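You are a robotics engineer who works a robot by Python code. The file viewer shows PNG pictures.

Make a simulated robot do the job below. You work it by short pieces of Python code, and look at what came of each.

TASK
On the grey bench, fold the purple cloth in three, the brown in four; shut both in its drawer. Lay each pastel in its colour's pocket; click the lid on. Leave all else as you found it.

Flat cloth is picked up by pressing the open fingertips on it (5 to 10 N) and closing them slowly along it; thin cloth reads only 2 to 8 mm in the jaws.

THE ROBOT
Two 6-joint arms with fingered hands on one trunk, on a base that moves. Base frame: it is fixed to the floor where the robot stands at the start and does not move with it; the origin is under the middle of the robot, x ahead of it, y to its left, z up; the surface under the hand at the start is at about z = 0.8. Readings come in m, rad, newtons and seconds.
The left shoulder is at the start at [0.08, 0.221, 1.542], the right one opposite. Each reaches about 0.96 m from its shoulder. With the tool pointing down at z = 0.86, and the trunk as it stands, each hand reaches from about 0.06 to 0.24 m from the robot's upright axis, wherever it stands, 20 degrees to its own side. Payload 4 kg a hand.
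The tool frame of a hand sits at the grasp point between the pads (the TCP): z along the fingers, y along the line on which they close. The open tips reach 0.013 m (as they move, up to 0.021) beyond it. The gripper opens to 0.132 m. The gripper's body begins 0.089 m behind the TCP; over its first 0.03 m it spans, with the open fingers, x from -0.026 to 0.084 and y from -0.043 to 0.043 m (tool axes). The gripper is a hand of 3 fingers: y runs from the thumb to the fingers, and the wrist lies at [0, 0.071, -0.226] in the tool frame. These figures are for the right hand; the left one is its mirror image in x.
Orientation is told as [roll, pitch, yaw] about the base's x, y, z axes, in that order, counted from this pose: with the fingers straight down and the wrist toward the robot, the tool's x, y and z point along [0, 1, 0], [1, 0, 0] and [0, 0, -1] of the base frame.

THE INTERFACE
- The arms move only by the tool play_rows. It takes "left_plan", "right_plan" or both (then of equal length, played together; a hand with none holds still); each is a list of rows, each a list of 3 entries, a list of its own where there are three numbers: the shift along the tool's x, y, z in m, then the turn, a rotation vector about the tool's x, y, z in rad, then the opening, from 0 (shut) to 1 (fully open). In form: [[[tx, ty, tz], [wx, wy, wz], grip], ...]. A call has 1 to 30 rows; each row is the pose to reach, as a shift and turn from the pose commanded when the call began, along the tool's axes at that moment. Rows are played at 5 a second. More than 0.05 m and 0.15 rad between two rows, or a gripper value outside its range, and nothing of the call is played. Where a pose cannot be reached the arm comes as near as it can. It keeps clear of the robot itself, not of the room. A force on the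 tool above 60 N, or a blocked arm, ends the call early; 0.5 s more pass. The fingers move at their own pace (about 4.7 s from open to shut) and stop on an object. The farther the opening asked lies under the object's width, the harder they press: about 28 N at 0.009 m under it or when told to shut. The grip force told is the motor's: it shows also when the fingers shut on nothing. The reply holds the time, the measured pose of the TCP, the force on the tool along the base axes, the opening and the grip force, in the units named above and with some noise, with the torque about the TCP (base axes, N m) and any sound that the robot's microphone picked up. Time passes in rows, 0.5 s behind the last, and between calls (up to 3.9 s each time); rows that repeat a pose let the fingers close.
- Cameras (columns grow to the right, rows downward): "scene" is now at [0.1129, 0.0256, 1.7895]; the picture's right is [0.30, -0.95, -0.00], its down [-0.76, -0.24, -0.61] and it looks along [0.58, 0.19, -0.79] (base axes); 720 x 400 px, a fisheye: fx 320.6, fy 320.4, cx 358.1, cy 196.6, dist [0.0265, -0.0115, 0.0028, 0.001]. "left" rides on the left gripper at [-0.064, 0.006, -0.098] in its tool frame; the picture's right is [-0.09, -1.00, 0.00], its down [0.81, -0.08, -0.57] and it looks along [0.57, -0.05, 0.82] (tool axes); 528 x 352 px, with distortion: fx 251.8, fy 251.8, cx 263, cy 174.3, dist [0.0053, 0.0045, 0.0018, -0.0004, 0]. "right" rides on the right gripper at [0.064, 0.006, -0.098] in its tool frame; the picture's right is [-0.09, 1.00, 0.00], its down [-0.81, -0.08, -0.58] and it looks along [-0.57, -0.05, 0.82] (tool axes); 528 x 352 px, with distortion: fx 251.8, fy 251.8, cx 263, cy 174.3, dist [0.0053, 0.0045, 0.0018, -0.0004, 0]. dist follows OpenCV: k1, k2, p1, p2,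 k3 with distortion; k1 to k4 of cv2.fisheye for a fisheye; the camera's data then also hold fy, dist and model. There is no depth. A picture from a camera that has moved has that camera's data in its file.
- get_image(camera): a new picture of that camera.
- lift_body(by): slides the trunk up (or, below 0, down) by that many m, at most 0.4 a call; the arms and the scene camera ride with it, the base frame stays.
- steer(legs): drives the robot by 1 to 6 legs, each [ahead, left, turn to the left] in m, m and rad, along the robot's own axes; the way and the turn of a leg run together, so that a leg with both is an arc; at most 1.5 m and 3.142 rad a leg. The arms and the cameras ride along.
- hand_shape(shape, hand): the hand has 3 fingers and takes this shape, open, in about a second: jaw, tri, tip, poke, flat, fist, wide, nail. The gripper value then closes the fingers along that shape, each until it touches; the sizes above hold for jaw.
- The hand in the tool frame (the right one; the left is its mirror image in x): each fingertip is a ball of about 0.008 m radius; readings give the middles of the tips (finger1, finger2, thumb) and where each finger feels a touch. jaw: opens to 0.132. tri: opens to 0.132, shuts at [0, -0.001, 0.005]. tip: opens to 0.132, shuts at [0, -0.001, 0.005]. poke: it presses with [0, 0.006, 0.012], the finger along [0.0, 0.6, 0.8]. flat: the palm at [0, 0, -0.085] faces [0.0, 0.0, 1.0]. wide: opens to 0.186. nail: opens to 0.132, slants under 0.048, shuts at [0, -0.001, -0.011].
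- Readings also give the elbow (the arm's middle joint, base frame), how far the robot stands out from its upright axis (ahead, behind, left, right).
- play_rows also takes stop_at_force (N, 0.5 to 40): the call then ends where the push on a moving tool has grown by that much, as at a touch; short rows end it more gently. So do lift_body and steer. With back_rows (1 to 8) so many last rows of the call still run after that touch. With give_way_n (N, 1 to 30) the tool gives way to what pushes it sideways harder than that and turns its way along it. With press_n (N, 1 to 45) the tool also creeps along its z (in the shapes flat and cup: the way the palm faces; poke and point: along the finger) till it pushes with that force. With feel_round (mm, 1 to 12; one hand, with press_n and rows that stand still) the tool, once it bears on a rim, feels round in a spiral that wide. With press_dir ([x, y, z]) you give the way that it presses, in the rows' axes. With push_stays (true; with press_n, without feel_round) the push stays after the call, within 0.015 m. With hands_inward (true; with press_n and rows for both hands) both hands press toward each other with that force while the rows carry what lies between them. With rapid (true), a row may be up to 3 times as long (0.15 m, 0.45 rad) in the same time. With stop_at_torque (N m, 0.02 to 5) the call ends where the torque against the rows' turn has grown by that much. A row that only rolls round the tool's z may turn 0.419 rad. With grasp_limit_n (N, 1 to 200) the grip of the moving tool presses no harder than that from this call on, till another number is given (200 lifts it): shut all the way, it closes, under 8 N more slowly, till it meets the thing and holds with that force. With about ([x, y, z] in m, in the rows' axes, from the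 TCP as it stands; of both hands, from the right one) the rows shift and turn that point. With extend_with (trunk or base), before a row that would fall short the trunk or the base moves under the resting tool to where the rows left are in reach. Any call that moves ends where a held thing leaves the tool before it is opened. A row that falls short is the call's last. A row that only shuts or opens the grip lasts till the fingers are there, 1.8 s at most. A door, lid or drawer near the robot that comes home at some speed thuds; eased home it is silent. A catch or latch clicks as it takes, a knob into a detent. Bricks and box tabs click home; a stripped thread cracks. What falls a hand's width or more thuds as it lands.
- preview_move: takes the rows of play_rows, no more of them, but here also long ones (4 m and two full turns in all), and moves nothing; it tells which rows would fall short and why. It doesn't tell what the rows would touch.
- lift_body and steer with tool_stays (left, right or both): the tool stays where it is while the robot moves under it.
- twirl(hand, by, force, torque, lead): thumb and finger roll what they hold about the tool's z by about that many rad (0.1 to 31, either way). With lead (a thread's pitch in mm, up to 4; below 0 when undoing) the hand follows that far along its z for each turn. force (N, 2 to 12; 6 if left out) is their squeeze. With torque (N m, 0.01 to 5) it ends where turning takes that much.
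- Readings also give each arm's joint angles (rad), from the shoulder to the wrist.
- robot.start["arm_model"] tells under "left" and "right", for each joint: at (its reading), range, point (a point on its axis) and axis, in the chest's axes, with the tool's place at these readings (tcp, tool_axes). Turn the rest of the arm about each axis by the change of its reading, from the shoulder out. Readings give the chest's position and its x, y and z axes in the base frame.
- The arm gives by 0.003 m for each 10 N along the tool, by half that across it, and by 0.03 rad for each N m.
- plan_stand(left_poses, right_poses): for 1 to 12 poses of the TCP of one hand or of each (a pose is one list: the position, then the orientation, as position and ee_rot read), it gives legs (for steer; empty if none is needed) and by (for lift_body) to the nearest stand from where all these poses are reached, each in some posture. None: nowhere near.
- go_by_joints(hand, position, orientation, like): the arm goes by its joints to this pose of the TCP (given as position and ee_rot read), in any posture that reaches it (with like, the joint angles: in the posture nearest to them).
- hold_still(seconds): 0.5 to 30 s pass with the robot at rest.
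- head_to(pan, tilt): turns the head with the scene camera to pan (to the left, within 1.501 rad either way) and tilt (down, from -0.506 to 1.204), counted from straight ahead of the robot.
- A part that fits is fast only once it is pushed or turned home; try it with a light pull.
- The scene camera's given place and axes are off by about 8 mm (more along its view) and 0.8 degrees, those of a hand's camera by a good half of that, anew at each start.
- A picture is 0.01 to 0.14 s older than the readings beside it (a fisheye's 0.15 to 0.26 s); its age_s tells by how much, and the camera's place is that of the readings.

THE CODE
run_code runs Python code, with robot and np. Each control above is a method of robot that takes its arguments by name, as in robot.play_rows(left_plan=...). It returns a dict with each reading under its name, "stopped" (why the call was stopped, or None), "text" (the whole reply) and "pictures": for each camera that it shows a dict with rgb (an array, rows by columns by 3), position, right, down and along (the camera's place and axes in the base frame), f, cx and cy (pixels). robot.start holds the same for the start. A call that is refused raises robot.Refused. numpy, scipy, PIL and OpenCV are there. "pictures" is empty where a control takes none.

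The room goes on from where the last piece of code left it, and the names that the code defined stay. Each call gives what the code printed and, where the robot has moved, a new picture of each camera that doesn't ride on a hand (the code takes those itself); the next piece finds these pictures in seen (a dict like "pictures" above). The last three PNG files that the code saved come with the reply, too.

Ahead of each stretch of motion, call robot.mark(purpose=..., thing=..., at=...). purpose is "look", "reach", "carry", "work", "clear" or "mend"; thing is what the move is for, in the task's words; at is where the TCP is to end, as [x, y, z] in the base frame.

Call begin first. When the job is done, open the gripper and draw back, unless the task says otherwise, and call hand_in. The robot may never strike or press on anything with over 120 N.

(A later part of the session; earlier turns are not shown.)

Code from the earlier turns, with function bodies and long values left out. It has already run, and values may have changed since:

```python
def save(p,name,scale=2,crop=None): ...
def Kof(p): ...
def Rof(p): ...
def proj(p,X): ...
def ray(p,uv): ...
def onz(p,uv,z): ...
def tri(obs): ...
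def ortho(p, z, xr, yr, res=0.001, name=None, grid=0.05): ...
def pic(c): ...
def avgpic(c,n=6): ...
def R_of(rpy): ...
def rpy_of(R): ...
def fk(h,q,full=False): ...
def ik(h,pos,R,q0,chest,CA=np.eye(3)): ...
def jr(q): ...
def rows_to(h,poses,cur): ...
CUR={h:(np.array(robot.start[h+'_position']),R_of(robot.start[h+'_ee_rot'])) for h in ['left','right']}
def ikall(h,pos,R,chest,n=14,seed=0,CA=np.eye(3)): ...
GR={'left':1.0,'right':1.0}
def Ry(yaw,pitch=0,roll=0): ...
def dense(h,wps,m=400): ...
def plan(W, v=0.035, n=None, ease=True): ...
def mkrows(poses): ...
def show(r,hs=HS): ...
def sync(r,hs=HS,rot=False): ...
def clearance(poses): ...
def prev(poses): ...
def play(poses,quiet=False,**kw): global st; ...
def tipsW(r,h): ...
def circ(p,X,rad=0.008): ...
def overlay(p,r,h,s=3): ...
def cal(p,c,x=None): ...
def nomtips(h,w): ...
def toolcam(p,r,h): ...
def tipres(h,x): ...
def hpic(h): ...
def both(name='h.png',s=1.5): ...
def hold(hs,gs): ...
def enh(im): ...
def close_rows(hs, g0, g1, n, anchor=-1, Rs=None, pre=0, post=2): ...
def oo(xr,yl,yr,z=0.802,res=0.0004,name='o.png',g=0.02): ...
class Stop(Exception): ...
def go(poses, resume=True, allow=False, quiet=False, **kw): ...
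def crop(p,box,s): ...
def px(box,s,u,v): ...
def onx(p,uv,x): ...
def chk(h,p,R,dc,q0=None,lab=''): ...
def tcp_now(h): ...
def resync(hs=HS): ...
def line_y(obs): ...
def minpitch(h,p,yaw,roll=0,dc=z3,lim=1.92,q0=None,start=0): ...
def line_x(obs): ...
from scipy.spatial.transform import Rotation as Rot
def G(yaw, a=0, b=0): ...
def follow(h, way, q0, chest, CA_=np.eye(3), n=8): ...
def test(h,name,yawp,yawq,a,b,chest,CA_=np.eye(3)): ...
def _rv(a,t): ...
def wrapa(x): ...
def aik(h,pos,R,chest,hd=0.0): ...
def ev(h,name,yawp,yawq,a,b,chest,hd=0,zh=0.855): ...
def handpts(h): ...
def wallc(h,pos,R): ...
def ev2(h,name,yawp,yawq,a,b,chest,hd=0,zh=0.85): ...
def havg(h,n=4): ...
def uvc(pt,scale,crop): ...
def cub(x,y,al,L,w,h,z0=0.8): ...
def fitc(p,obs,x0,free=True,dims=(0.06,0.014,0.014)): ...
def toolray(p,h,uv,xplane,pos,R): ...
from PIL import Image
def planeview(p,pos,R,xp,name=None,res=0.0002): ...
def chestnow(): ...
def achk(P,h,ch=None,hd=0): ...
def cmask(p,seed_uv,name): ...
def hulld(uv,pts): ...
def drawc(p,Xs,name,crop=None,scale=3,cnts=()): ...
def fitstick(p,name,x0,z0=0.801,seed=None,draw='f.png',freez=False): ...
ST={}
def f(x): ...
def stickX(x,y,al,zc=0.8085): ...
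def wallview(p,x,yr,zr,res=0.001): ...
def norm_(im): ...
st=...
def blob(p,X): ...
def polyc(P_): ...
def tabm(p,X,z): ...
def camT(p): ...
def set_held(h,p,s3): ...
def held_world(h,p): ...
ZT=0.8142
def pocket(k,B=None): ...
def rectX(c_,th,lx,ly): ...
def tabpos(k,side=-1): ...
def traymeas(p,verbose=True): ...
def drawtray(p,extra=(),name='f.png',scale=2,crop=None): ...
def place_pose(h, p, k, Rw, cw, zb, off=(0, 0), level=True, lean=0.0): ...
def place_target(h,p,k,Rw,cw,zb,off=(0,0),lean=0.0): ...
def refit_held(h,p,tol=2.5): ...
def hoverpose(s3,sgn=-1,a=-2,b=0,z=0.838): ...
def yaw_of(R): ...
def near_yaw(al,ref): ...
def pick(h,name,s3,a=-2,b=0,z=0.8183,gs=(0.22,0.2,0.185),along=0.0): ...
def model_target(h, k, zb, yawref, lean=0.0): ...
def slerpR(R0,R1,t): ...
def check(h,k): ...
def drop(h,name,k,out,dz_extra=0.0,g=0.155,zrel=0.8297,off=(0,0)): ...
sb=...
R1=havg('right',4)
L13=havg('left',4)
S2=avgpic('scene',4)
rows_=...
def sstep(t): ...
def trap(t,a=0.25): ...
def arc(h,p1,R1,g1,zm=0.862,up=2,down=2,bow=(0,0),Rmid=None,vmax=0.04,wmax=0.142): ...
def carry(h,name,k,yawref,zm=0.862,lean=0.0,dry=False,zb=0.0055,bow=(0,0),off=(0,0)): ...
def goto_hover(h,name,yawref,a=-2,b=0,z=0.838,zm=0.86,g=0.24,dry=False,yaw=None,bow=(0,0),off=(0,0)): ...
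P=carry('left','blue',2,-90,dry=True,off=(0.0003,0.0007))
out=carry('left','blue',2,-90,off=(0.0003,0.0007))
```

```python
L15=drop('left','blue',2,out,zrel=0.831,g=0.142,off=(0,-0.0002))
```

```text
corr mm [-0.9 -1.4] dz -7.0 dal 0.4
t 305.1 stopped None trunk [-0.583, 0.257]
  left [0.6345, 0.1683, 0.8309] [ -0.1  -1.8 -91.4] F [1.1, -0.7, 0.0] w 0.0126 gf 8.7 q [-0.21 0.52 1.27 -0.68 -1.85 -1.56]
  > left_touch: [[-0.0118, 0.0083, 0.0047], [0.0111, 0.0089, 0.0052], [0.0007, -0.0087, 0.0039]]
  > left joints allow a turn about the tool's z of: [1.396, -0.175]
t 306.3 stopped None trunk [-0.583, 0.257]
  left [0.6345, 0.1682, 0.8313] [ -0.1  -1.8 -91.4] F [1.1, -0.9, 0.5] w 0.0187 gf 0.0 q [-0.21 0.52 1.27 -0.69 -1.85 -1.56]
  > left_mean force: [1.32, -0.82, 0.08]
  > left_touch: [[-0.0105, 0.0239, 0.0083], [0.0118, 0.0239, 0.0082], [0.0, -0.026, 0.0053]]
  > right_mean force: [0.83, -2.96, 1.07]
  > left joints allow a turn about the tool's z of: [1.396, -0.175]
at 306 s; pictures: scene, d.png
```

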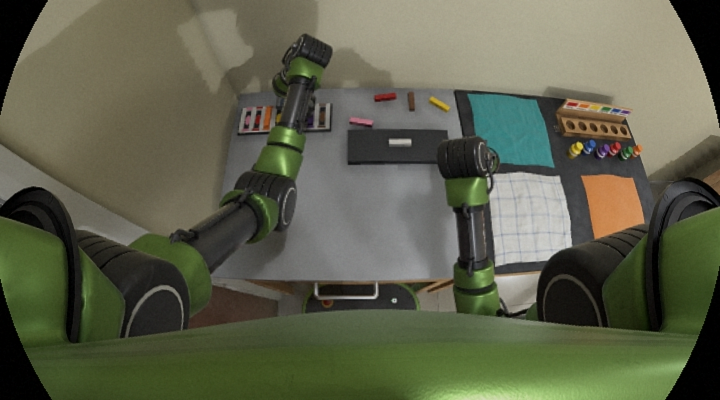

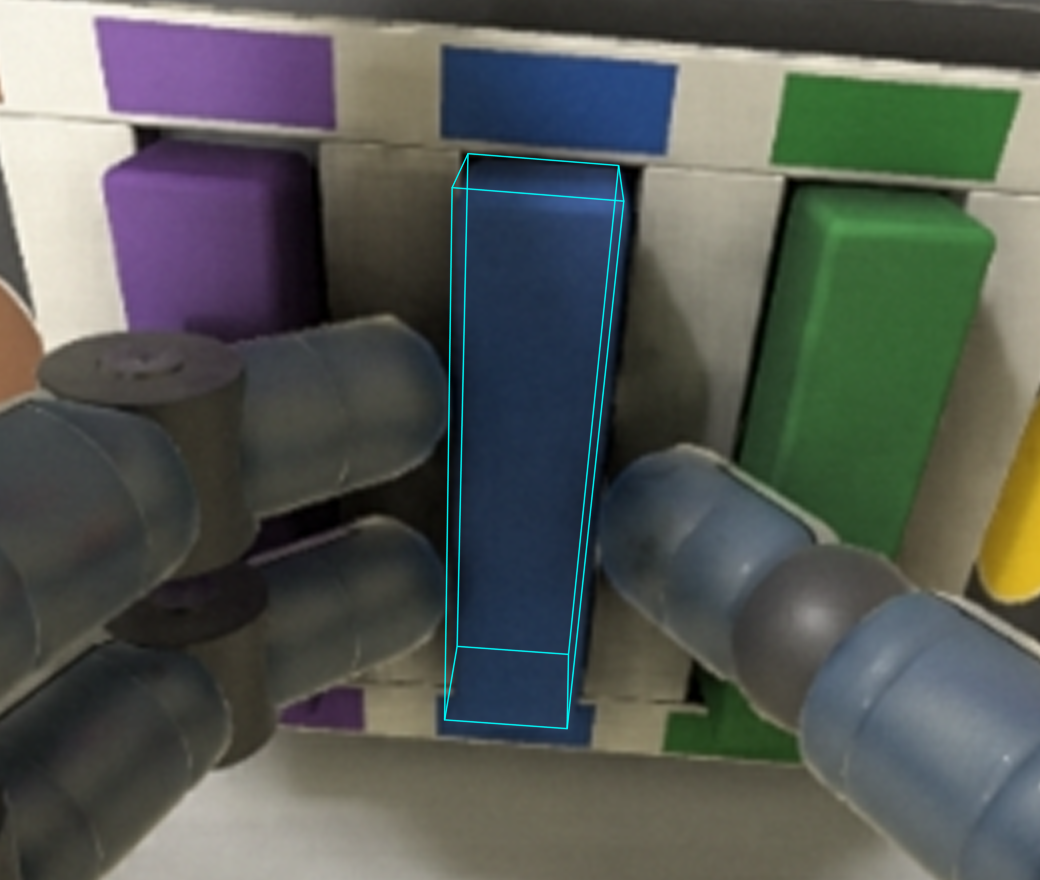

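```python
s3=ST['red']; yw=near_yaw(s3[2],-171); Rk=G(yw,0,0); ty=Rk[:,1]
gR=0.55; thumb_y=-(0.009+0.066*gR)
d=-(thumb_y)-(0.00785+0.008+0.003)
print(yw,d)
o_=goto_hover('left','red',yw,a=0,g=gR,off=tuple(ty[:2]*d),dry=True)
for p_,R,g in o_['left'][::2]+o_['left'][-1:]:
    ty_=-(0.009+0.066*g); jo=ty_-(0.041-0.026*g)
    print(np.round(p_,3),round(yaw_of(R)),round(g,2),'thumb joint outer x %.3f'%((p_+R@np.array([0,jo,-0.047]))[0]))
```

```text
-170.7 0.026450000000000008
  left: rows 15 Dmax 0.671 j5 -1.88..-1.14 j6 -2.36..-1.57 maxx 0.736 maxy 0.224 elbz 1.027
 clear left maxy 0.240 maxx 0.688 ikerr 0.0000 |j5| 1.88 |j6| 2.36 [-0.54 0.70 0.96 -0.47 -1.14 -2.36]
15 rows: every row is in reach
[0.635 0.168 0.841] -91 0.14 thumb joint outer x 0.636
[0.636 0.157 0.859] -95 0.16 thumb joint outer x 0.641
[0.644 0.115 0.86 ] -108 0.23 thumb joint outer x 0.662
[0.653 0.067 0.86 ] -123 0.31 thumb joint outer x 0.687
[0.661 0.018 0.86 ] -139 0.39 thumb joint outer x 0.711
[ 0.67  -0.031  0.86 ] -154 0.46 thumb joint outer x 0.732
[ 0.678 -0.073  0.857] -167 0.53 thumb joint outer x 0.747
[ 0.679 -0.083  0.838] -171 0.55 thumb joint outer x 0.751
[ 0.679 -0.083  0.838] -171 0.55 thumb joint outer x 0.751
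at 306 s; pictures: scene
```

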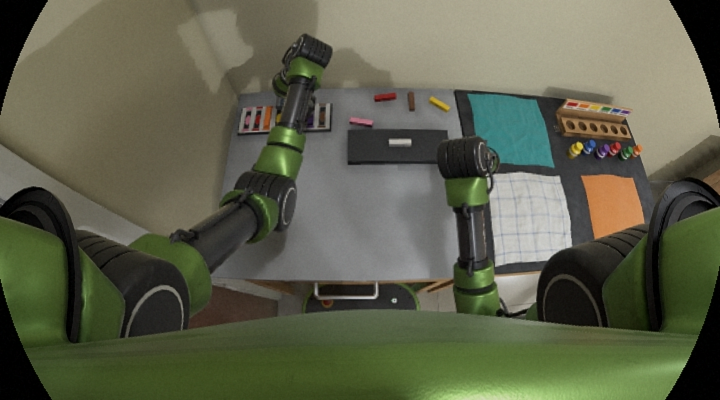

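```python
gR=0.6; d=(0.009+0.066*gR)-(0.00785+0.008+0.003)+0.004
o_=goto_hover('left','red',yw,a=0,g=gR,off=tuple(ty[:2]*d))
L16,sr=o_; save(L16,'hl.png',2); print(st['left_fingertips'])
```

```text
left: rows 15 Dmax 0.666 j5 -1.88..-1.16 j6 -2.36..-1.57 maxx 0.729 maxy 0.224 elbz 1.027
 clear left maxy 0.240 maxx 0.688 ikerr 0.0000 |j5| 1.88 |j6| 2.36 [-0.55 0.68 1.00 -0.47 -1.16 -2.36]
15 rows: every row is in reach
t 309.9 stopped None trunk [-0.583, 0.257]
  left [0.6721, -0.0844, 0.8378] [   0.    -0.2 -170.6] F [0.6, -0.6, 0.0] w 0.0781 gf 0.0 q [-0.55 0.67 1.02 -0.47 -1.17 -2.36]
  > left joints allow a turn about the tool's z of: [0.524, -0.873]
red: x 0.7056 y -0.0784 ang 99.3  medres 0.39 n 312
[[-0.0126, 0.047, 0.0052], [0.0113, 0.0467, 0.0046], [-0.0001, -0.0481, 0.004]]
at 310 s; pictures: scene, f.png, hl.png
```

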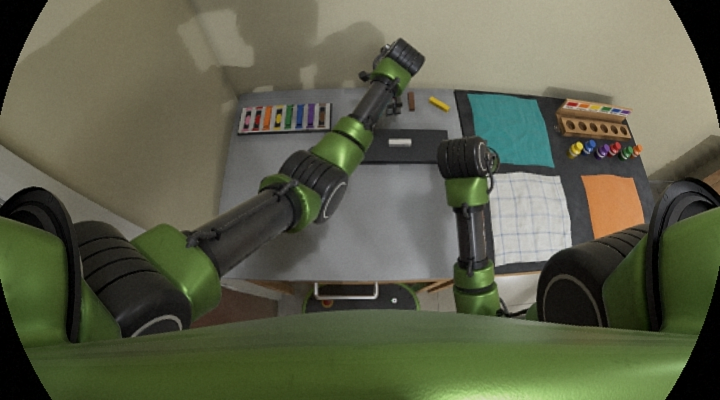

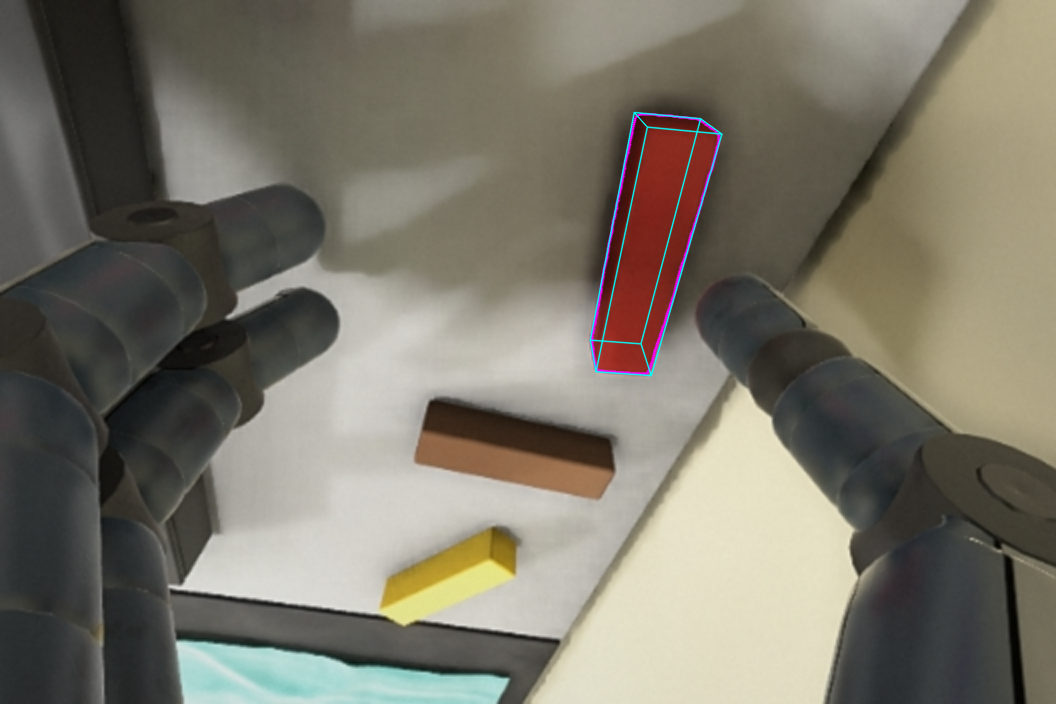

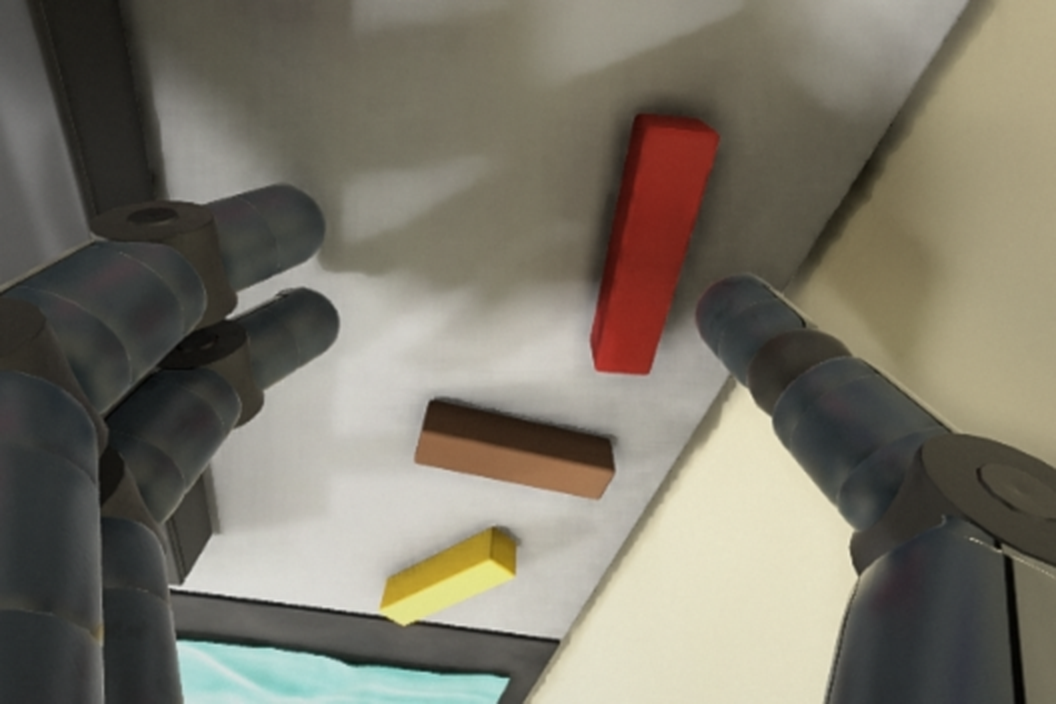

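```python
mp,mR=tcp_now('left'); j=toolray(L16,'left',(1020/2,490/2),-0.012,mp,mR); print(j)
Rk=G(near_yaw(sr[2],-171),-0.5,0)
thumb=np.array([sr[0],sr[1],0])-Rk[:,1]*[1,1,0]*(0.00785+0.008+0.0022)
pk=thumb-(Rk@np.array([0,-0.0481,0.004]))*[1,1,0]; pk[2]=0.8188
print(pk,'knuckle outer x',(pk+Rk@np.array([0,j[1]-0.0095,j[2]]))[0])
if (pk+Rk@np.array([0,j[1]-0.0095,j[2]]))[0]<0.7525:
    robot.mark(purpose='reach',thing='red pastel',at=pk.tolist())
    p0=CUR['left'][0]
    r=go({'left':[(p0+(pk-p0)*np.array([min(1,t*2.9),min(1,t*2.9),t]),Rk,gR) for t in (0.3,0.65,1)]},allow=True,resume=False,stop_at_force=4)
    if not r['stopped']:
        Rk2=G(near_yaw(sr[2],-171),-2,0)
        r=go({'left':[(pk,Rk,0.45),(pk,slerpR(Rk,Rk2,0.4),0.3),(pk,Rk2,0.2),(pk,Rk2,0.0),(pk,Rk2,0.0)]},grasp_limit_n=8)
        L17=havg('left',3); sr2=fitstick(L17,'red',(pk[0],pk[1],sr[2])); set_held('left',L17,sr2)
```

```text
[-0.012 -0.057 -0.053]
[ 0.676 -0.083  0.819] knuckle outer x 0.7421724890738304
t 311.1 stopped stopped in row 3 (left hand): the force on the tool changed by as much as was asked; the commanded pose now lies on the row's line, as far along as the tool got trunk [-0.583, 0.257]
  left [0.6747, -0.0834, 0.8309] [  -0.1   -0.6 -170.6] F [-1.2, -1.0, -1.1] w 0.0785 gf 0.0 q [-0.55 0.69 0.98 -0.47 -1.15 -2.35]
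  > left_touch: [-, -, [0.0017, -0.0701, -0.0492]]
  > left joints allow a turn about the tool's z of: [0.524, -0.873]
  > stopped in row 3 (left hand): the force on the tool changed by as much as was asked; the commanded pose now lies on the row's line, as far along as the tool got
at 311 s; pictures: scene
```

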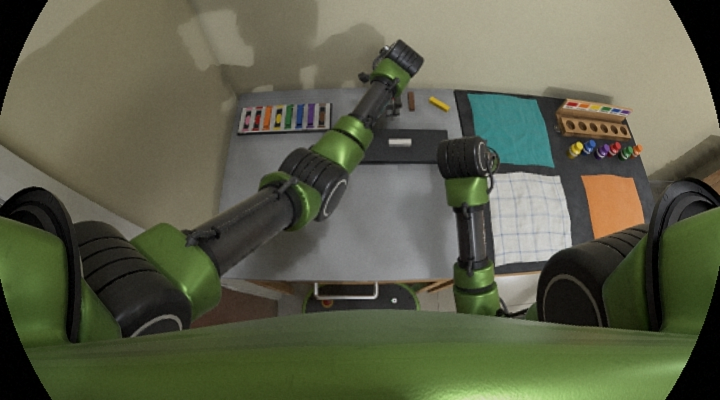

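```python
gR=0.74; tyR=-(0.0085+0.066*gR)
Rk=G(near_yaw(sr[2],-171),0.3,0)
thumb=np.array([sr[0],sr[1],0])-Rk[:,1]*[1,1,0]*(0.00785+0.008+0.0015)
pk=thumb-(Rk@np.array([0,tyR,0.004]))*[1,1,0]; pk[2]=0.818
p0=CUR['left'][0]; print(p0,pk)
robot.mark(purpose='mend',thing='red pastel',at=pk.tolist())
ph=np.array([pk[0],pk[1],p0[2]])
r=go({'left':[((p0+2*ph)/3,Rk,0.6),(ph,Rk,0.67),(ph,Rk,gR)]},allow=True,resume=False)
print(r['left_fingertips'])
tyR=r['left_fingertips'][2][1]; pk=thumb-(Rk@np.array([0,tyR,0.004]))*[1,1,0]; pk[2]=0.818; print(pk)
robot.mark(purpose='reach',thing='red pastel',at=pk.tolist())
r=go({'left':[(ph+(pk-ph)*t,Rk,gR) for t in (0.35,0.7,1)]},allow=True,resume=False,stop_at_force=4)
save(havg('left',2),'hl.png',2)
```

```text
[ 0.675 -0.083  0.831] [ 0.666 -0.085  0.818]
t 312.3 stopped None trunk [-0.583, 0.257]
  left [0.6677, -0.0842, 0.8314] [   0.     0.3 -171.1] F [1.6, -0.5, -0.6] w 0.0979 gf 0.1 q [-0.56 0.65 1.04 -0.48 -1.16 -2.36]
  > left joints allow a turn about the tool's z of: [0.524, -0.873]
[[-0.012, 0.0561, 0.0051], [0.0131, 0.057, 0.0047], [0.0, -0.0575, 0.0042]]
[ 0.666 -0.085  0.818]
t 313.4 stopped None trunk [-0.583, 0.257]
  left [0.6676, -0.0847, 0.819] [   0.     0.3 -171.1] F [1.1, -1.2, -0.3] w 0.0979 gf 0.1 q [-0.56 0.65 1.00 -0.48 -1.13 -2.34]
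  > left joints allow a turn about the tool's z of: [0.524, -0.873]
at 313 s; pictures: scene, hl.png
```

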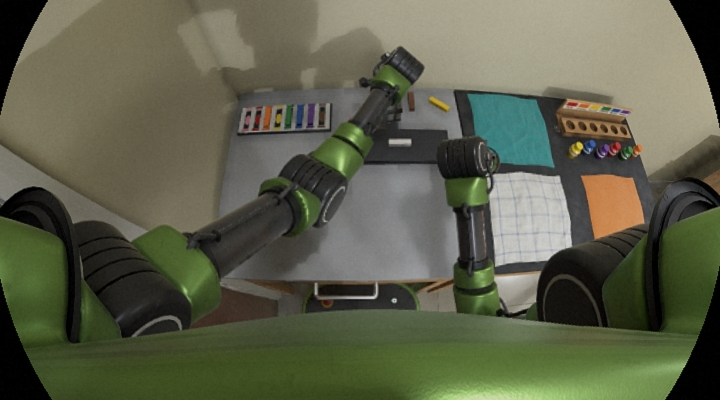

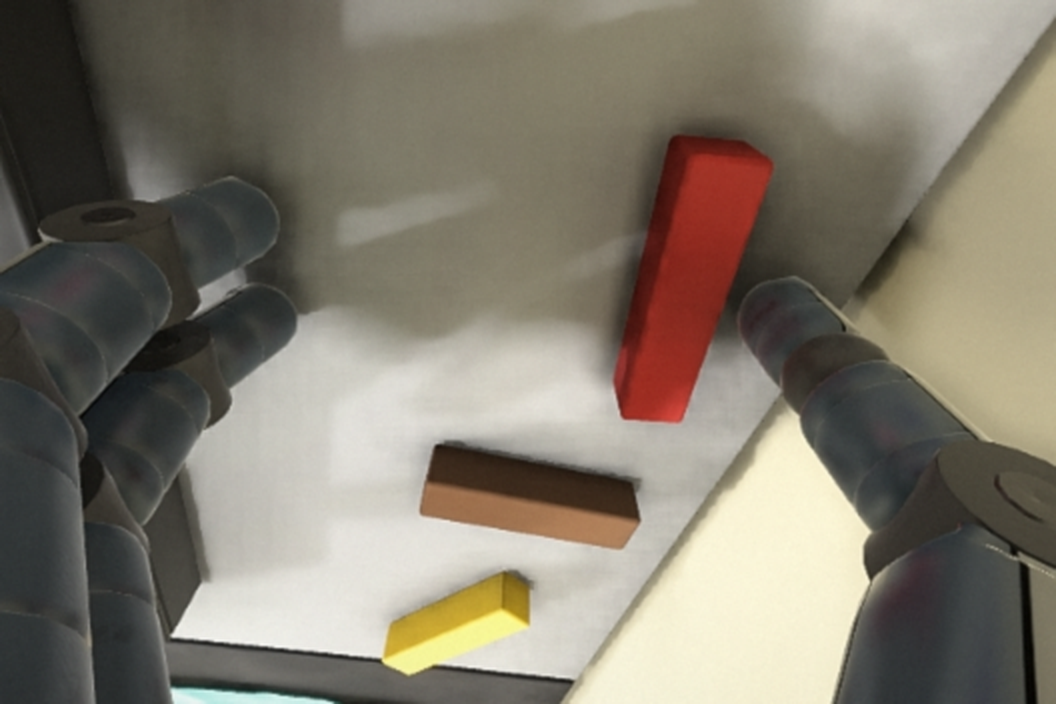

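```python
Rk2=G(near_yaw(sr[2],-171),-2,0); pk2=pk+np.array([0.003,0.0005,0.0005])
r=go({'left':[(pk,Rk,0.5),(pk*0.5+pk2*0.5,slerpR(Rk,Rk2,0.5),0.3),(pk2,Rk2,0.2),(pk2,Rk2,0.0),(pk2,Rk2,0.0)]},grasp_limit_n=8)
L17=havg('left',3); sr2=fitstick(L17,'red',(pk2[0],pk2[1],sr[2])); set_held('left',L17,sr2)
for n_ in ('brown','yellow'): print(fitstick(L17,n_,ST[n_],draw=None), fitstick(L16,n_,ST[n_],draw=None))
```

```text
t 316.7 stopped None trunk [-0.583, 0.257]
  left [0.6701, -0.0841, 0.8189] [   0.    -1.9 -171.1] F [1.0, -0.9, 0.1] w 0.014 gf 7.8 q [-0.54 0.68 0.95 -0.45 -1.13 -2.36]
  > left_mean force: [0.9, -0.78, -0.05]
  > left_touch: [[-0.0118, 0.009, 0.0045], [0.01, 0.0075, 0.0046], [0.0001, -0.0077, 0.0035]]
  > right_mean force: [1.03, -2.52, 0.58]
  > left joints allow a turn about the tool's z of: [0.524, -0.698]
red: x 0.6721 y -0.0838 ang 99.8  medres 0.66 n 356
brown: x 0.6904 y -0.1567 ang -2.3  medres 0.40 n 263
brown: x 0.6904 y -0.1564 ang -2.5  medres 0.38 n 238
[ 0.69  -0.157 -2.265] [ 0.69  -0.156 -2.494]
yellow: x 0.6799 y -0.2375 ang 53.1  medres 0.32 n 188
yellow: x 0.6801 y -0.2375 ang 52.9  medres 0.33 n 174
[ 0.68  -0.238 53.072] [ 0.68  -0.238 52.934]
at 317 s; pictures: scene, f.png
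```

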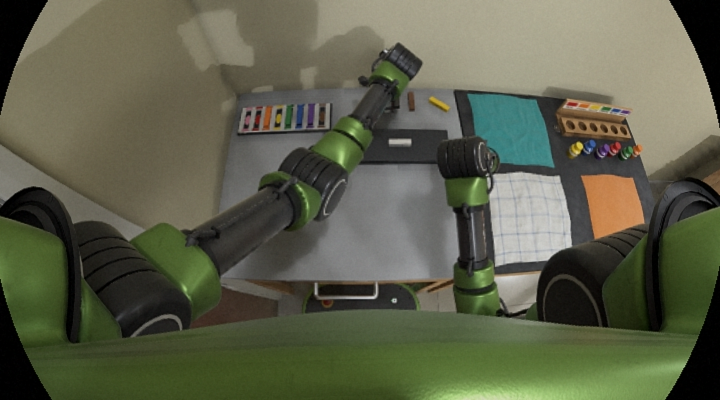

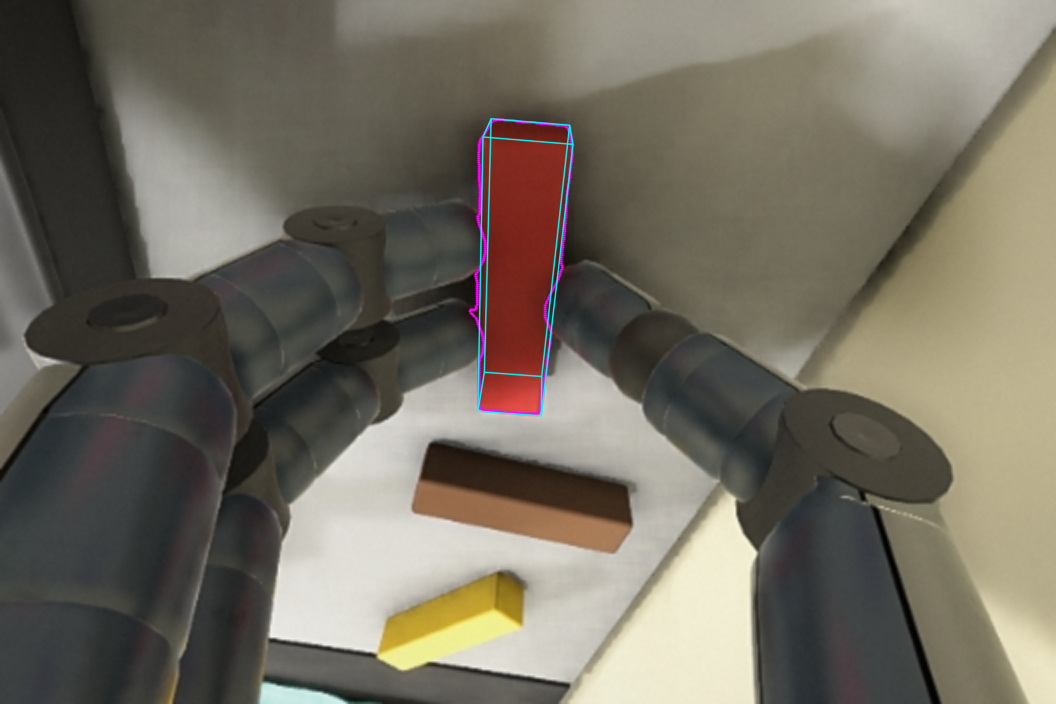

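```python
ST['brown']=np.array([0.6905,-0.1566,-2.3]); ST['yellow']=np.array([0.6803,-0.2385,53.0])
out=carry('left','red',6,-90,off=(-0.0005,-0.0006))
```

```text
left: rows 16 Dmax 0.669 j5 -1.77..-1.17 j6 -2.39..-1.75 maxx 0.727 maxy 0.354 elbz 1.018
 clear left maxy 0.316 maxx 0.690 ikerr 0.0000 |j5| 1.77 |j6| 2.39 [0.02 0.50 1.31 -0.67 -1.74 -1.75]
16 rows: every row is in reach
t 321.0 stopped None trunk [-0.583, 0.257]
  left [0.6381, 0.2976, 0.8381] [  0.   -1.9 -91.2] F [1.2, -1.0, -0.4] w 0.014 gf 7.7 q [0.02 0.50 1.33 -0.68 -1.74 -1.76]
  > left_touch: [[-0.0123, 0.009, 0.0048], [0.0114, 0.0081, 0.0048], [-0.0004, -0.0079, 0.0039]]
  > left joints allow a turn about the tool's z of: [1.222, -0.524]
  held corr mm [-0.8 -0.   0.4] deg [-0.  -0.1  0.4] medres 0.41 inl 0.90
  tabs mm [(4, -1, np.float64(-0.3), np.float64(-0.1)), (5, -1, np.float64(-0.2), np.float64(0.0)), (6, -1, np.float64(-0.3), np.float64(0.1)), (7, -1, np.float64(-0.3), np.float64(0.3))]
  stick-pocket mm [ 2.4  0.9 14. ] [  0.1   0.1 179.7]
at 321 s; pictures: scene, f.png
```

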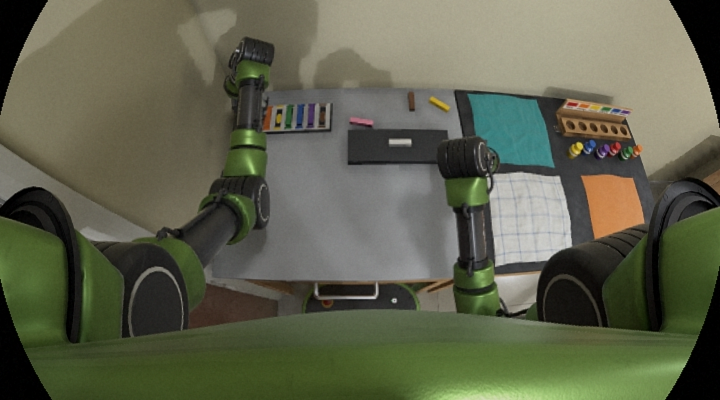

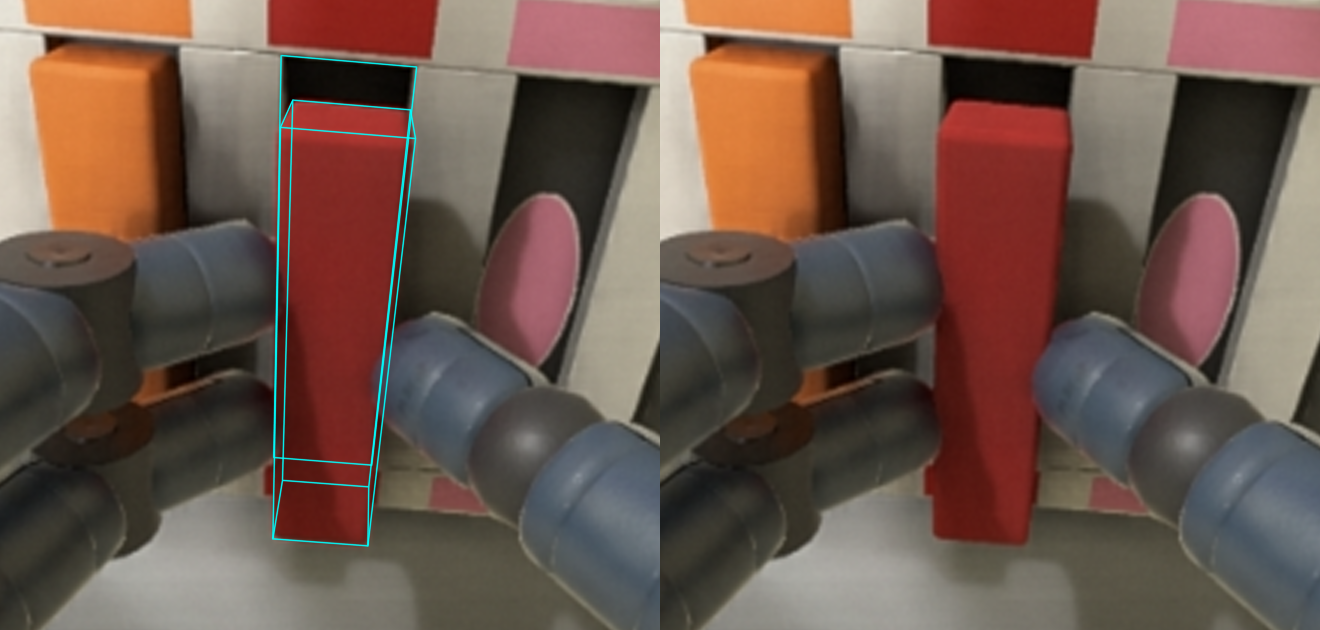

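```python
L18=drop('left','red',6,out,zrel=0.8308,g=0.145,off=(0.0003,0))
ch0=np.array(st['chest position']); print(ch0)
def evy(ch,yp,a,b):
    pk=ST['yellow'][:2]; pl=pocket(4)[:2]; res=[]
    for pos,yw in [((*pk,0.819),yp),((*pk,0.85),yp),((*(pk+pl)/2,0.86),(yp-90)/2),((*pl,0.855),-90),((*pl,0.83),-90)]:
        q,D,e=aik('left',np.array(pos),G(yw,a,b),ch)
        if q is None: return None
        res.append((D,abs(q[5]),abs(q[6]) if q[6]<0 else 9,wallc('left',pos,G(yw,a,b))[0]))
    return np.array(res).max(0)
for dx,dy,dz in [(0,0,0),(0,0,-0.04),(0,0,-0.07),(0.02,0,-0.03),(0.02,0,-0.05),(0.03,0,-0.04),(0.04,0,-0.02),(0.02,-0.015,-0.03)]:
    L=[]
    for yp in (-210,-205,-200):
        for a in (-2,0,2,4):
            for b in (0,-3,3):
                e=evy(ch0+[dx,dy,dz],yp,a,b)
                if e is not None and e[0]<0.714 and e[1]<1.985 and e[2]<2.97: L.append((yp,a,b,np.round(e,3).tolist()))
    print(dx,dy,dz,L[:3])
```

```text
corr mm [-2.3 -0.8] dz -7.6 dal -0.0
t 322.0 stopped None trunk [-0.583, 0.257]
  left [0.6358, 0.2965, 0.8308] [  0.   -1.9 -91.1] F [1.0, -0.6, -0.6] w 0.014 gf 7.6 q [0.02 0.48 1.32 -0.67 -1.73 -1.75]
  > left_touch: [[-0.0118, 0.0087, 0.0039], [0.0105, 0.0084, 0.0042], [0.0002, -0.0081, 0.0038]]
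  > left joints allow a turn about the tool's z of: [1.222, -0.524]
t 322.7 stopped None trunk [-0.583, 0.257]
  left [0.6356, 0.2968, 0.8309] [  0.   -1.9 -91.2] F [1.1, 0.1, 0.1] w 0.0176 gf 0.1 q [0.02 0.48 1.32 -0.67 -1.73 -1.75]
  > left_mean force: [0.88, -0.34, -0.4]
  > left_touch: [-, [0.0114, 0.0251, 0.0067], -]
  > right_mean force: [0.98, -2.59, 0.69]
  > left joints allow a turn about the tool's z of: [1.222, -0.524]
[0.005 0.001 1.331]
0 0 0 []
0 0 -0.04 []
0 0 -0.07 [(-210, 2, 0, [0.712, 1.971, 2.959, 0.735]), (-210, 4, 0, [0.706, 1.967, 2.957, 0.734]), (-205, 2, 0, [0.713, 1.971, 2.838, 0.735])]
0.02 0 -0.03 [(-210, 2, 0, [0.711, 1.93, 2.929, 0.735]), (-210, 2, -3, [0.709, 1.905, 2.951, 0.736]), (-210, 2, 3, [0.713, 1.953, 2.905, 0.734])]
0.02 0 -0.05 [(-210, 0, 0, [0.71, 1.969, 2.942, 0.736]), (-210, 0, -3, [0.708, 1.945, 2.959, 0.737]), (-210, 2, 0, [0.704, 1.965, 2.94, 0.735])]
0.03 0 -0.04 [(-210, -2, 0, [0.713, 1.967, 2.934, 0.737]), (-210, -2, -3, [0.711, 1.942, 2.95, 0.738]), (-210, 0, 0, [0.706, 1.964, 2.932, 0.736])]
0.04 0 -0.02 [(-210, -2, 0, [0.713, 1.942, 2.918, 0.737]), (-210, -2, -3, [0.711, 1.916, 2.937, 0.738]), (-210, 0, 0, [0.706, 1.939, 2.915, 0.736])]
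0.02 -0.015 -0.03 [(-210, 0, 0, [0.708, 1.917, 2.961, 0.736]), (-210, 0, 3, [0.71, 1.939, 2.942, 0.735]), (-210, 2, 0, [0.702, 1.913, 2.959, 0.735])]
at 323 s; pictures: scene, d.png
```

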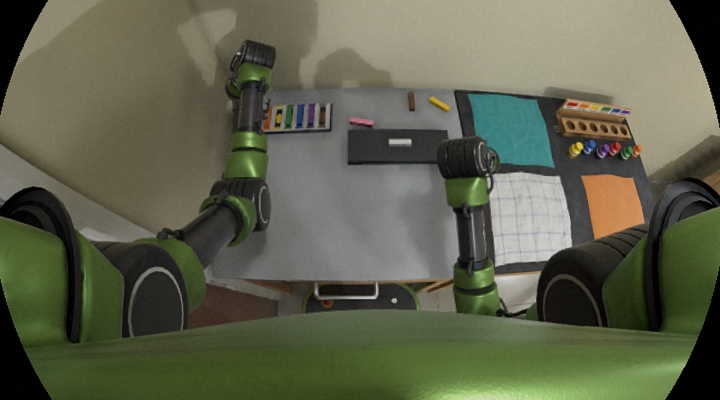

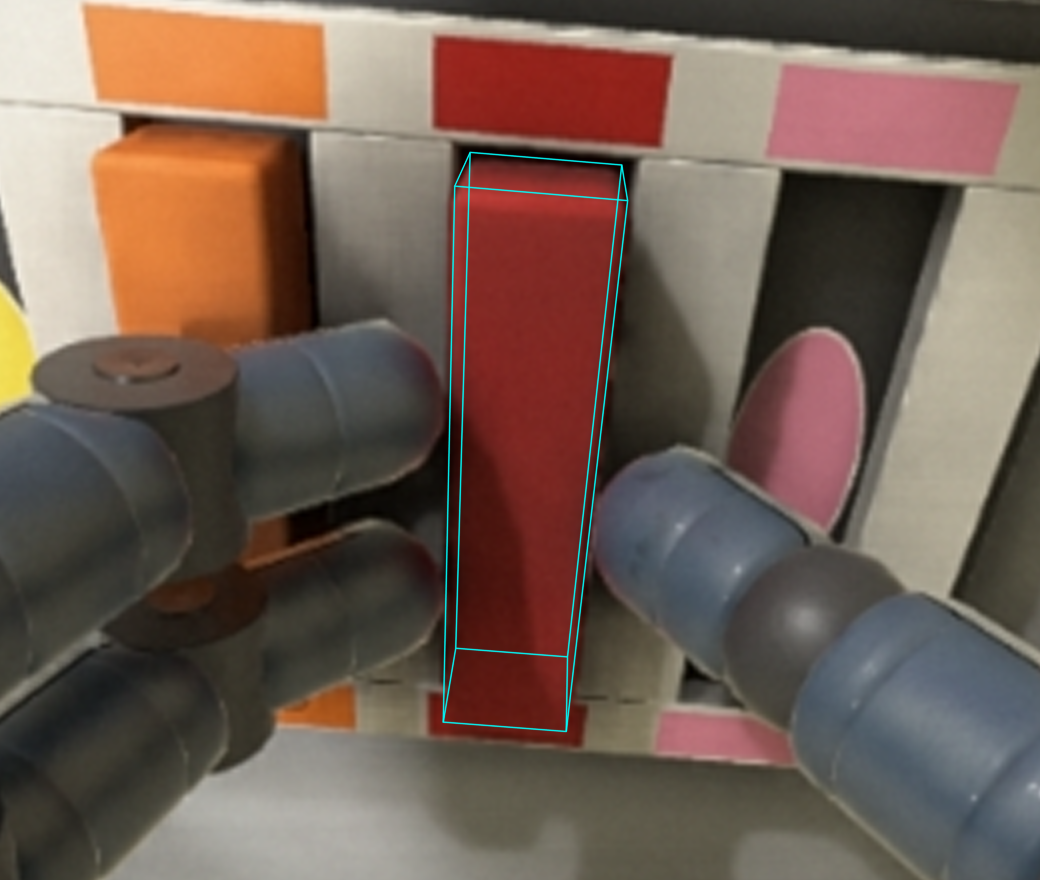

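```python
s3=ST['yellow']; yw=-210.0; Rk=G(yw,0,0); gY=0.55
nrm=np.array([np.cos(np.radians(s3[2]+90)),np.sin(np.radians(s3[2]+90)),0])   # from stick toward the wrist side
thumb=np.array([s3[0],s3[1],0])-nrm*(0.00785+0.008+0.003)
pk=thumb-(Rk@np.array([0,-(0.0085+0.066*gY),0.004]))*[1,1,0]; pk[2]=0.8185
for z in (0.878,): print(aik('left',np.array([pk[0],pk[1],z]),Rk,ch0))
print(pk,aik('left',pk,Rk,ch0+[0,0,-0.04]))
P=arc('left',[pk[0],pk[1],0.879],Rk,gY,zm=0.879,down=0)
if achk(P,'left') and prev(P):
    robot.mark(purpose='reach',thing='yellow pastel',at=pk.tolist())
    r=go(P)
    st=robot.lift_body(by=-0.04); print(st['stopped'],st['chest position'],st['left_position'],st['right_position'])
    resync(); L19=havg('left',3); sy=fitstick(L19,'yellow',s3); print(st['left_fingertips'])
```

```text
(array([-0.676,  0.891,  0.   ,  0.722, -0.12 , -0.926, -2.951]), np.float64(0.6977708090290798), array([0.327, 0.023, 1.126]))
[ 0.657 -0.227  0.819] (array([-0.676,  0.902,  0.   ,  0.643, -0.127, -0.86 , -2.94 ]), np.float64(0.7043721025871883), array([0.329, 0.021, 1.09 ]))
  left: rows 20 Dmax 0.697 j5 -1.81..-0.93 j6 -2.95..-1.77 maxx 0.712 maxy 0.353 elbz 1.014
 clear left maxy 0.315 maxx 0.706 ikerr 0.0000 |j5| 1.81 |j6| 2.95 [-0.68 0.89 0.73 -0.12 -0.93 -2.95]
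20 rows: every row is in reach
t 328.0 stopped None trunk [-0.583, 0.257]
  left [0.6573, -0.2255, 0.8795] [  0.2  -0.1 150.5] F [1.1, -0.4, -0.5] w 0.0716 gf 0.0 q [-0.68 0.87 0.77 -0.12 -0.96 -2.95]
  > left joints allow a turn about the tool's z of: [0.0, -0.698]
None [0.0053, -0.0012, 1.2907] [0.6573, -0.2252, 0.8402] [0.4608, -0.248, 0.8463]
yellow: x 0.6817 y -0.2402 ang 52.2  medres 0.32 n 295
[[-0.0117, 0.0451, 0.0053], [0.0115, 0.0439, 0.0051], [0.0, -0.0457, 0.0035]]
at 329 s; pictures: scene, f.png
```

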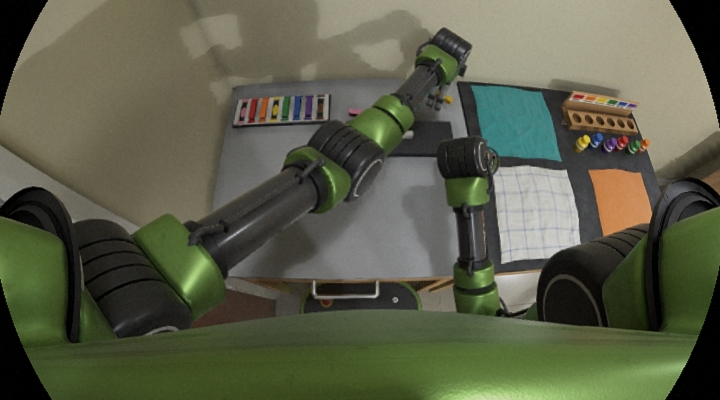

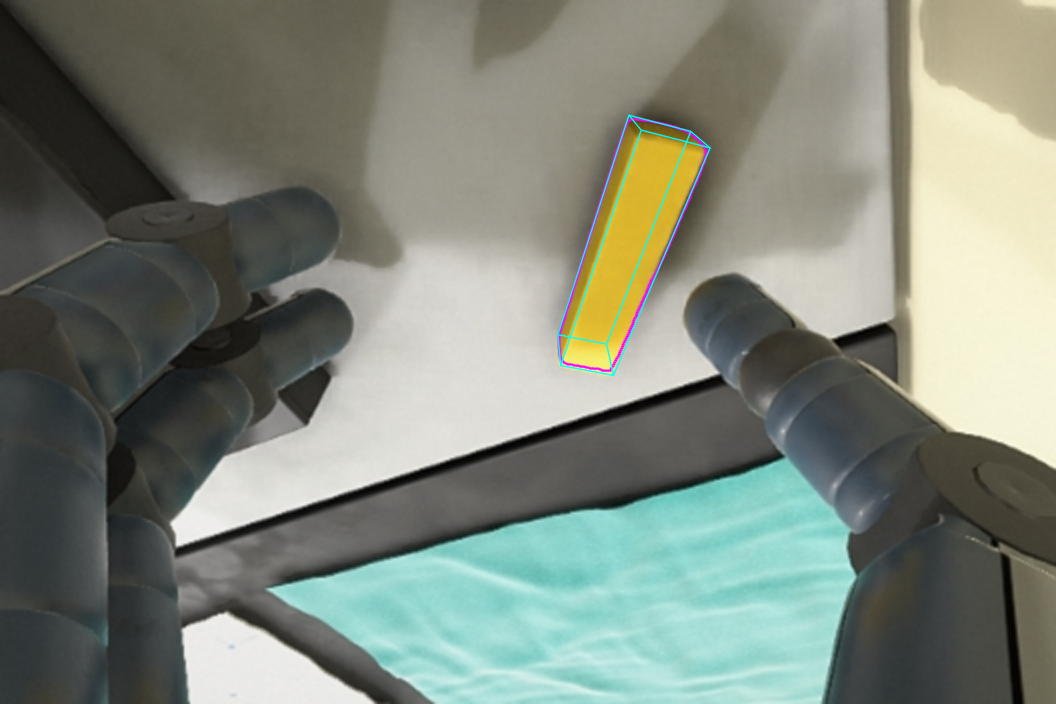

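```python
nrm=np.array([np.cos(np.radians(sy[2]+90)),np.sin(np.radians(sy[2]+90)),0]); tyv=Rk[:,1]*[1,1,0]
thumb=np.array([sy[0],sy[1],0])-tyv*(0.0079+0.003)-nrm*0.008
pk=thumb-(Rk@np.array([0,-0.0457,0.004]))*[1,1,0]; pk[2]=0.8182
Rk2=G(yw,-2,0); pk2=pk+tyv*0.0+[0,0,0.0006]
print(pk,aik('left',pk2,Rk2,np.array(st['chest position'])))
p0=CUR['left'][0]
rows=[(p0+(pk-p0)*np.array([min(1,t*2),min(1,t*2),t]),Rk,gY) for t in (0.35,0.78,1)]+[(pk,Rk,gY)]
r=go({'left':rows})
r=go({'left':[(pk,Rk,0.33),(pk2,Rk2,0.2),(pk2,Rk2,0.0),(pk2,Rk2,0.0)]},grasp_limit_n=8)
L20=havg('left',3); sy2=fitstick(L20,'yellow',(pk2[0],pk2[1],60),draw='g.png'); set_held('left',L20,sy2)
P=carry('left','yellow',4,-90,dry=True,off=(-0.0008,-0.0003))
```

```text
[ 0.658 -0.228  0.818] (array([-0.671,  0.957,  0.   ,  0.545, -0.118, -0.85 , -2.945]), np.float64(0.711085995352725), array([0.338, 0.014, 1.107]))
t 330.2 stopped None trunk [-0.543, 0.297]
  left [0.6567, -0.2272, 0.8176] [ -0.2  -0.5 149.8] F [0.8, -1.0, -0.1] w 0.0716 gf 0.1 q [-0.68 0.90 0.67 -0.13 -0.88 -2.94]
  > left joints allow a turn about the tool's z of: [0.0, -0.524]
t 333.1 stopped None trunk [-0.543, 0.297]
  left [0.657, -0.2274, 0.8179] [  0.1  -2.1 149.8] F [1.1, -0.5, -0.5] w 0.0122 gf 7.8 q [-0.68 0.93 0.60 -0.12 -0.88 -2.95]
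  > left_mean force: [1.14, -0.65, -0.58]
  > left_touch: [[-0.012, 0.0076, 0.0052], [0.0109, 0.0074, 0.0054], [0.0001, -0.0091, 0.0042]]
  > right_mean force: [1.18, -2.82, 1.0]
  > left joints allow a turn about the tool's z of: [0.0, -0.349]
yellow: x 0.6597 y -0.2278 ang 60.5  medres 1.32 n 364
  left: rows 22 Dmax 0.706 j5 -1.91..-0.91 j6 -2.96..-1.73 maxx 0.715 maxy 0.289 elbz 0.986
 clear left maxy 0.265 maxx 0.711 ikerr 0.0000 |j5| 1.91 |j6| 2.96 [-0.09 0.53 1.38 -0.70 -1.88 -1.73]
22 rows: every row is in reach
at 333 s; pictures: scene, g.png
```

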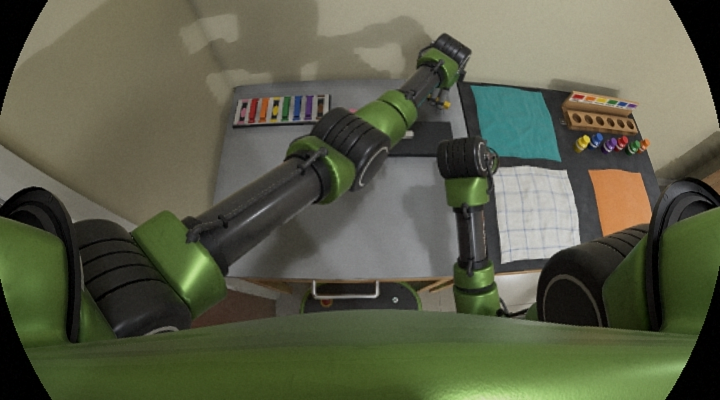

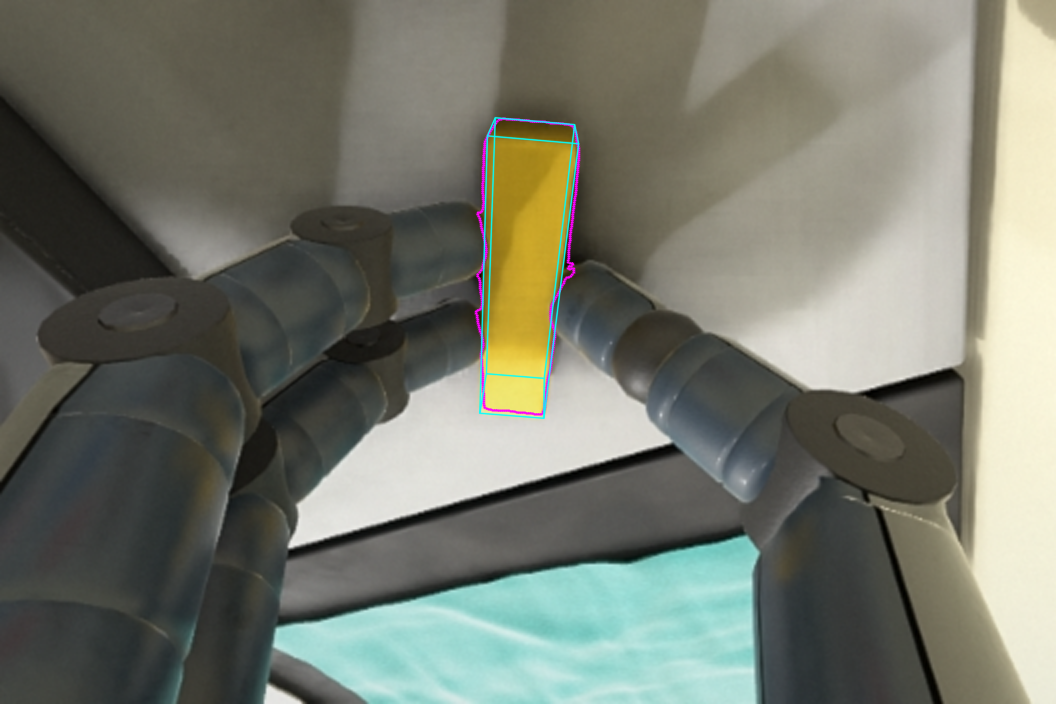

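```python
out=carry('left','yellow',4,-90,off=(-0.0008,-0.0003))
```

```text
left: rows 22 Dmax 0.706 j5 -1.91..-0.91 j6 -2.96..-1.73 maxx 0.715 maxy 0.289 elbz 0.986
 clear left maxy 0.265 maxx 0.711 ikerr 0.0000 |j5| 1.91 |j6| 2.96 [-0.09 0.53 1.38 -0.70 -1.88 -1.73]
22 rows: every row is in reach
  (resumed after row 7 )
t 339.2 stopped None trunk [-0.543, 0.297]
  left [0.636, 0.2314, 0.837] [  0.   -2.1 -91. ] F [0.7, -0.3, -0.6] w 0.0 gf 2.7 q [-0.10 0.52 1.41 -0.70 -1.89 -1.73]
  > left joints allow a turn about the tool's z of: [1.396, -0.175]
  held corr mm [-0. -0. -0.] deg [ 0.   0.  -0.1] medres 0.56 inl 0.06
  tabs mm [(1, -1, np.float64(0.3), np.float64(1.9)), (2, -1, np.float64(0.1), np.float64(0.3)), (3, -1, np.float64(0.2), np.float64(0.4)), (4, -1, np.float64(0.2), np.float64(0.5)), (5, -1, np.float64(0.2), np.float64(0.6)), (6, -1, np.float64(0.2), np.float64(0.8)), (0, 1, np.float64(0.7), np.float64(1.0)), (4, 1, np.float64(1.4), np.float64(2.4))]
  stick-pocket mm [ 0.3 -0.2 14. ] [  0.1   0.1 179.6]
at 339 s; pictures: scene, f.png
```

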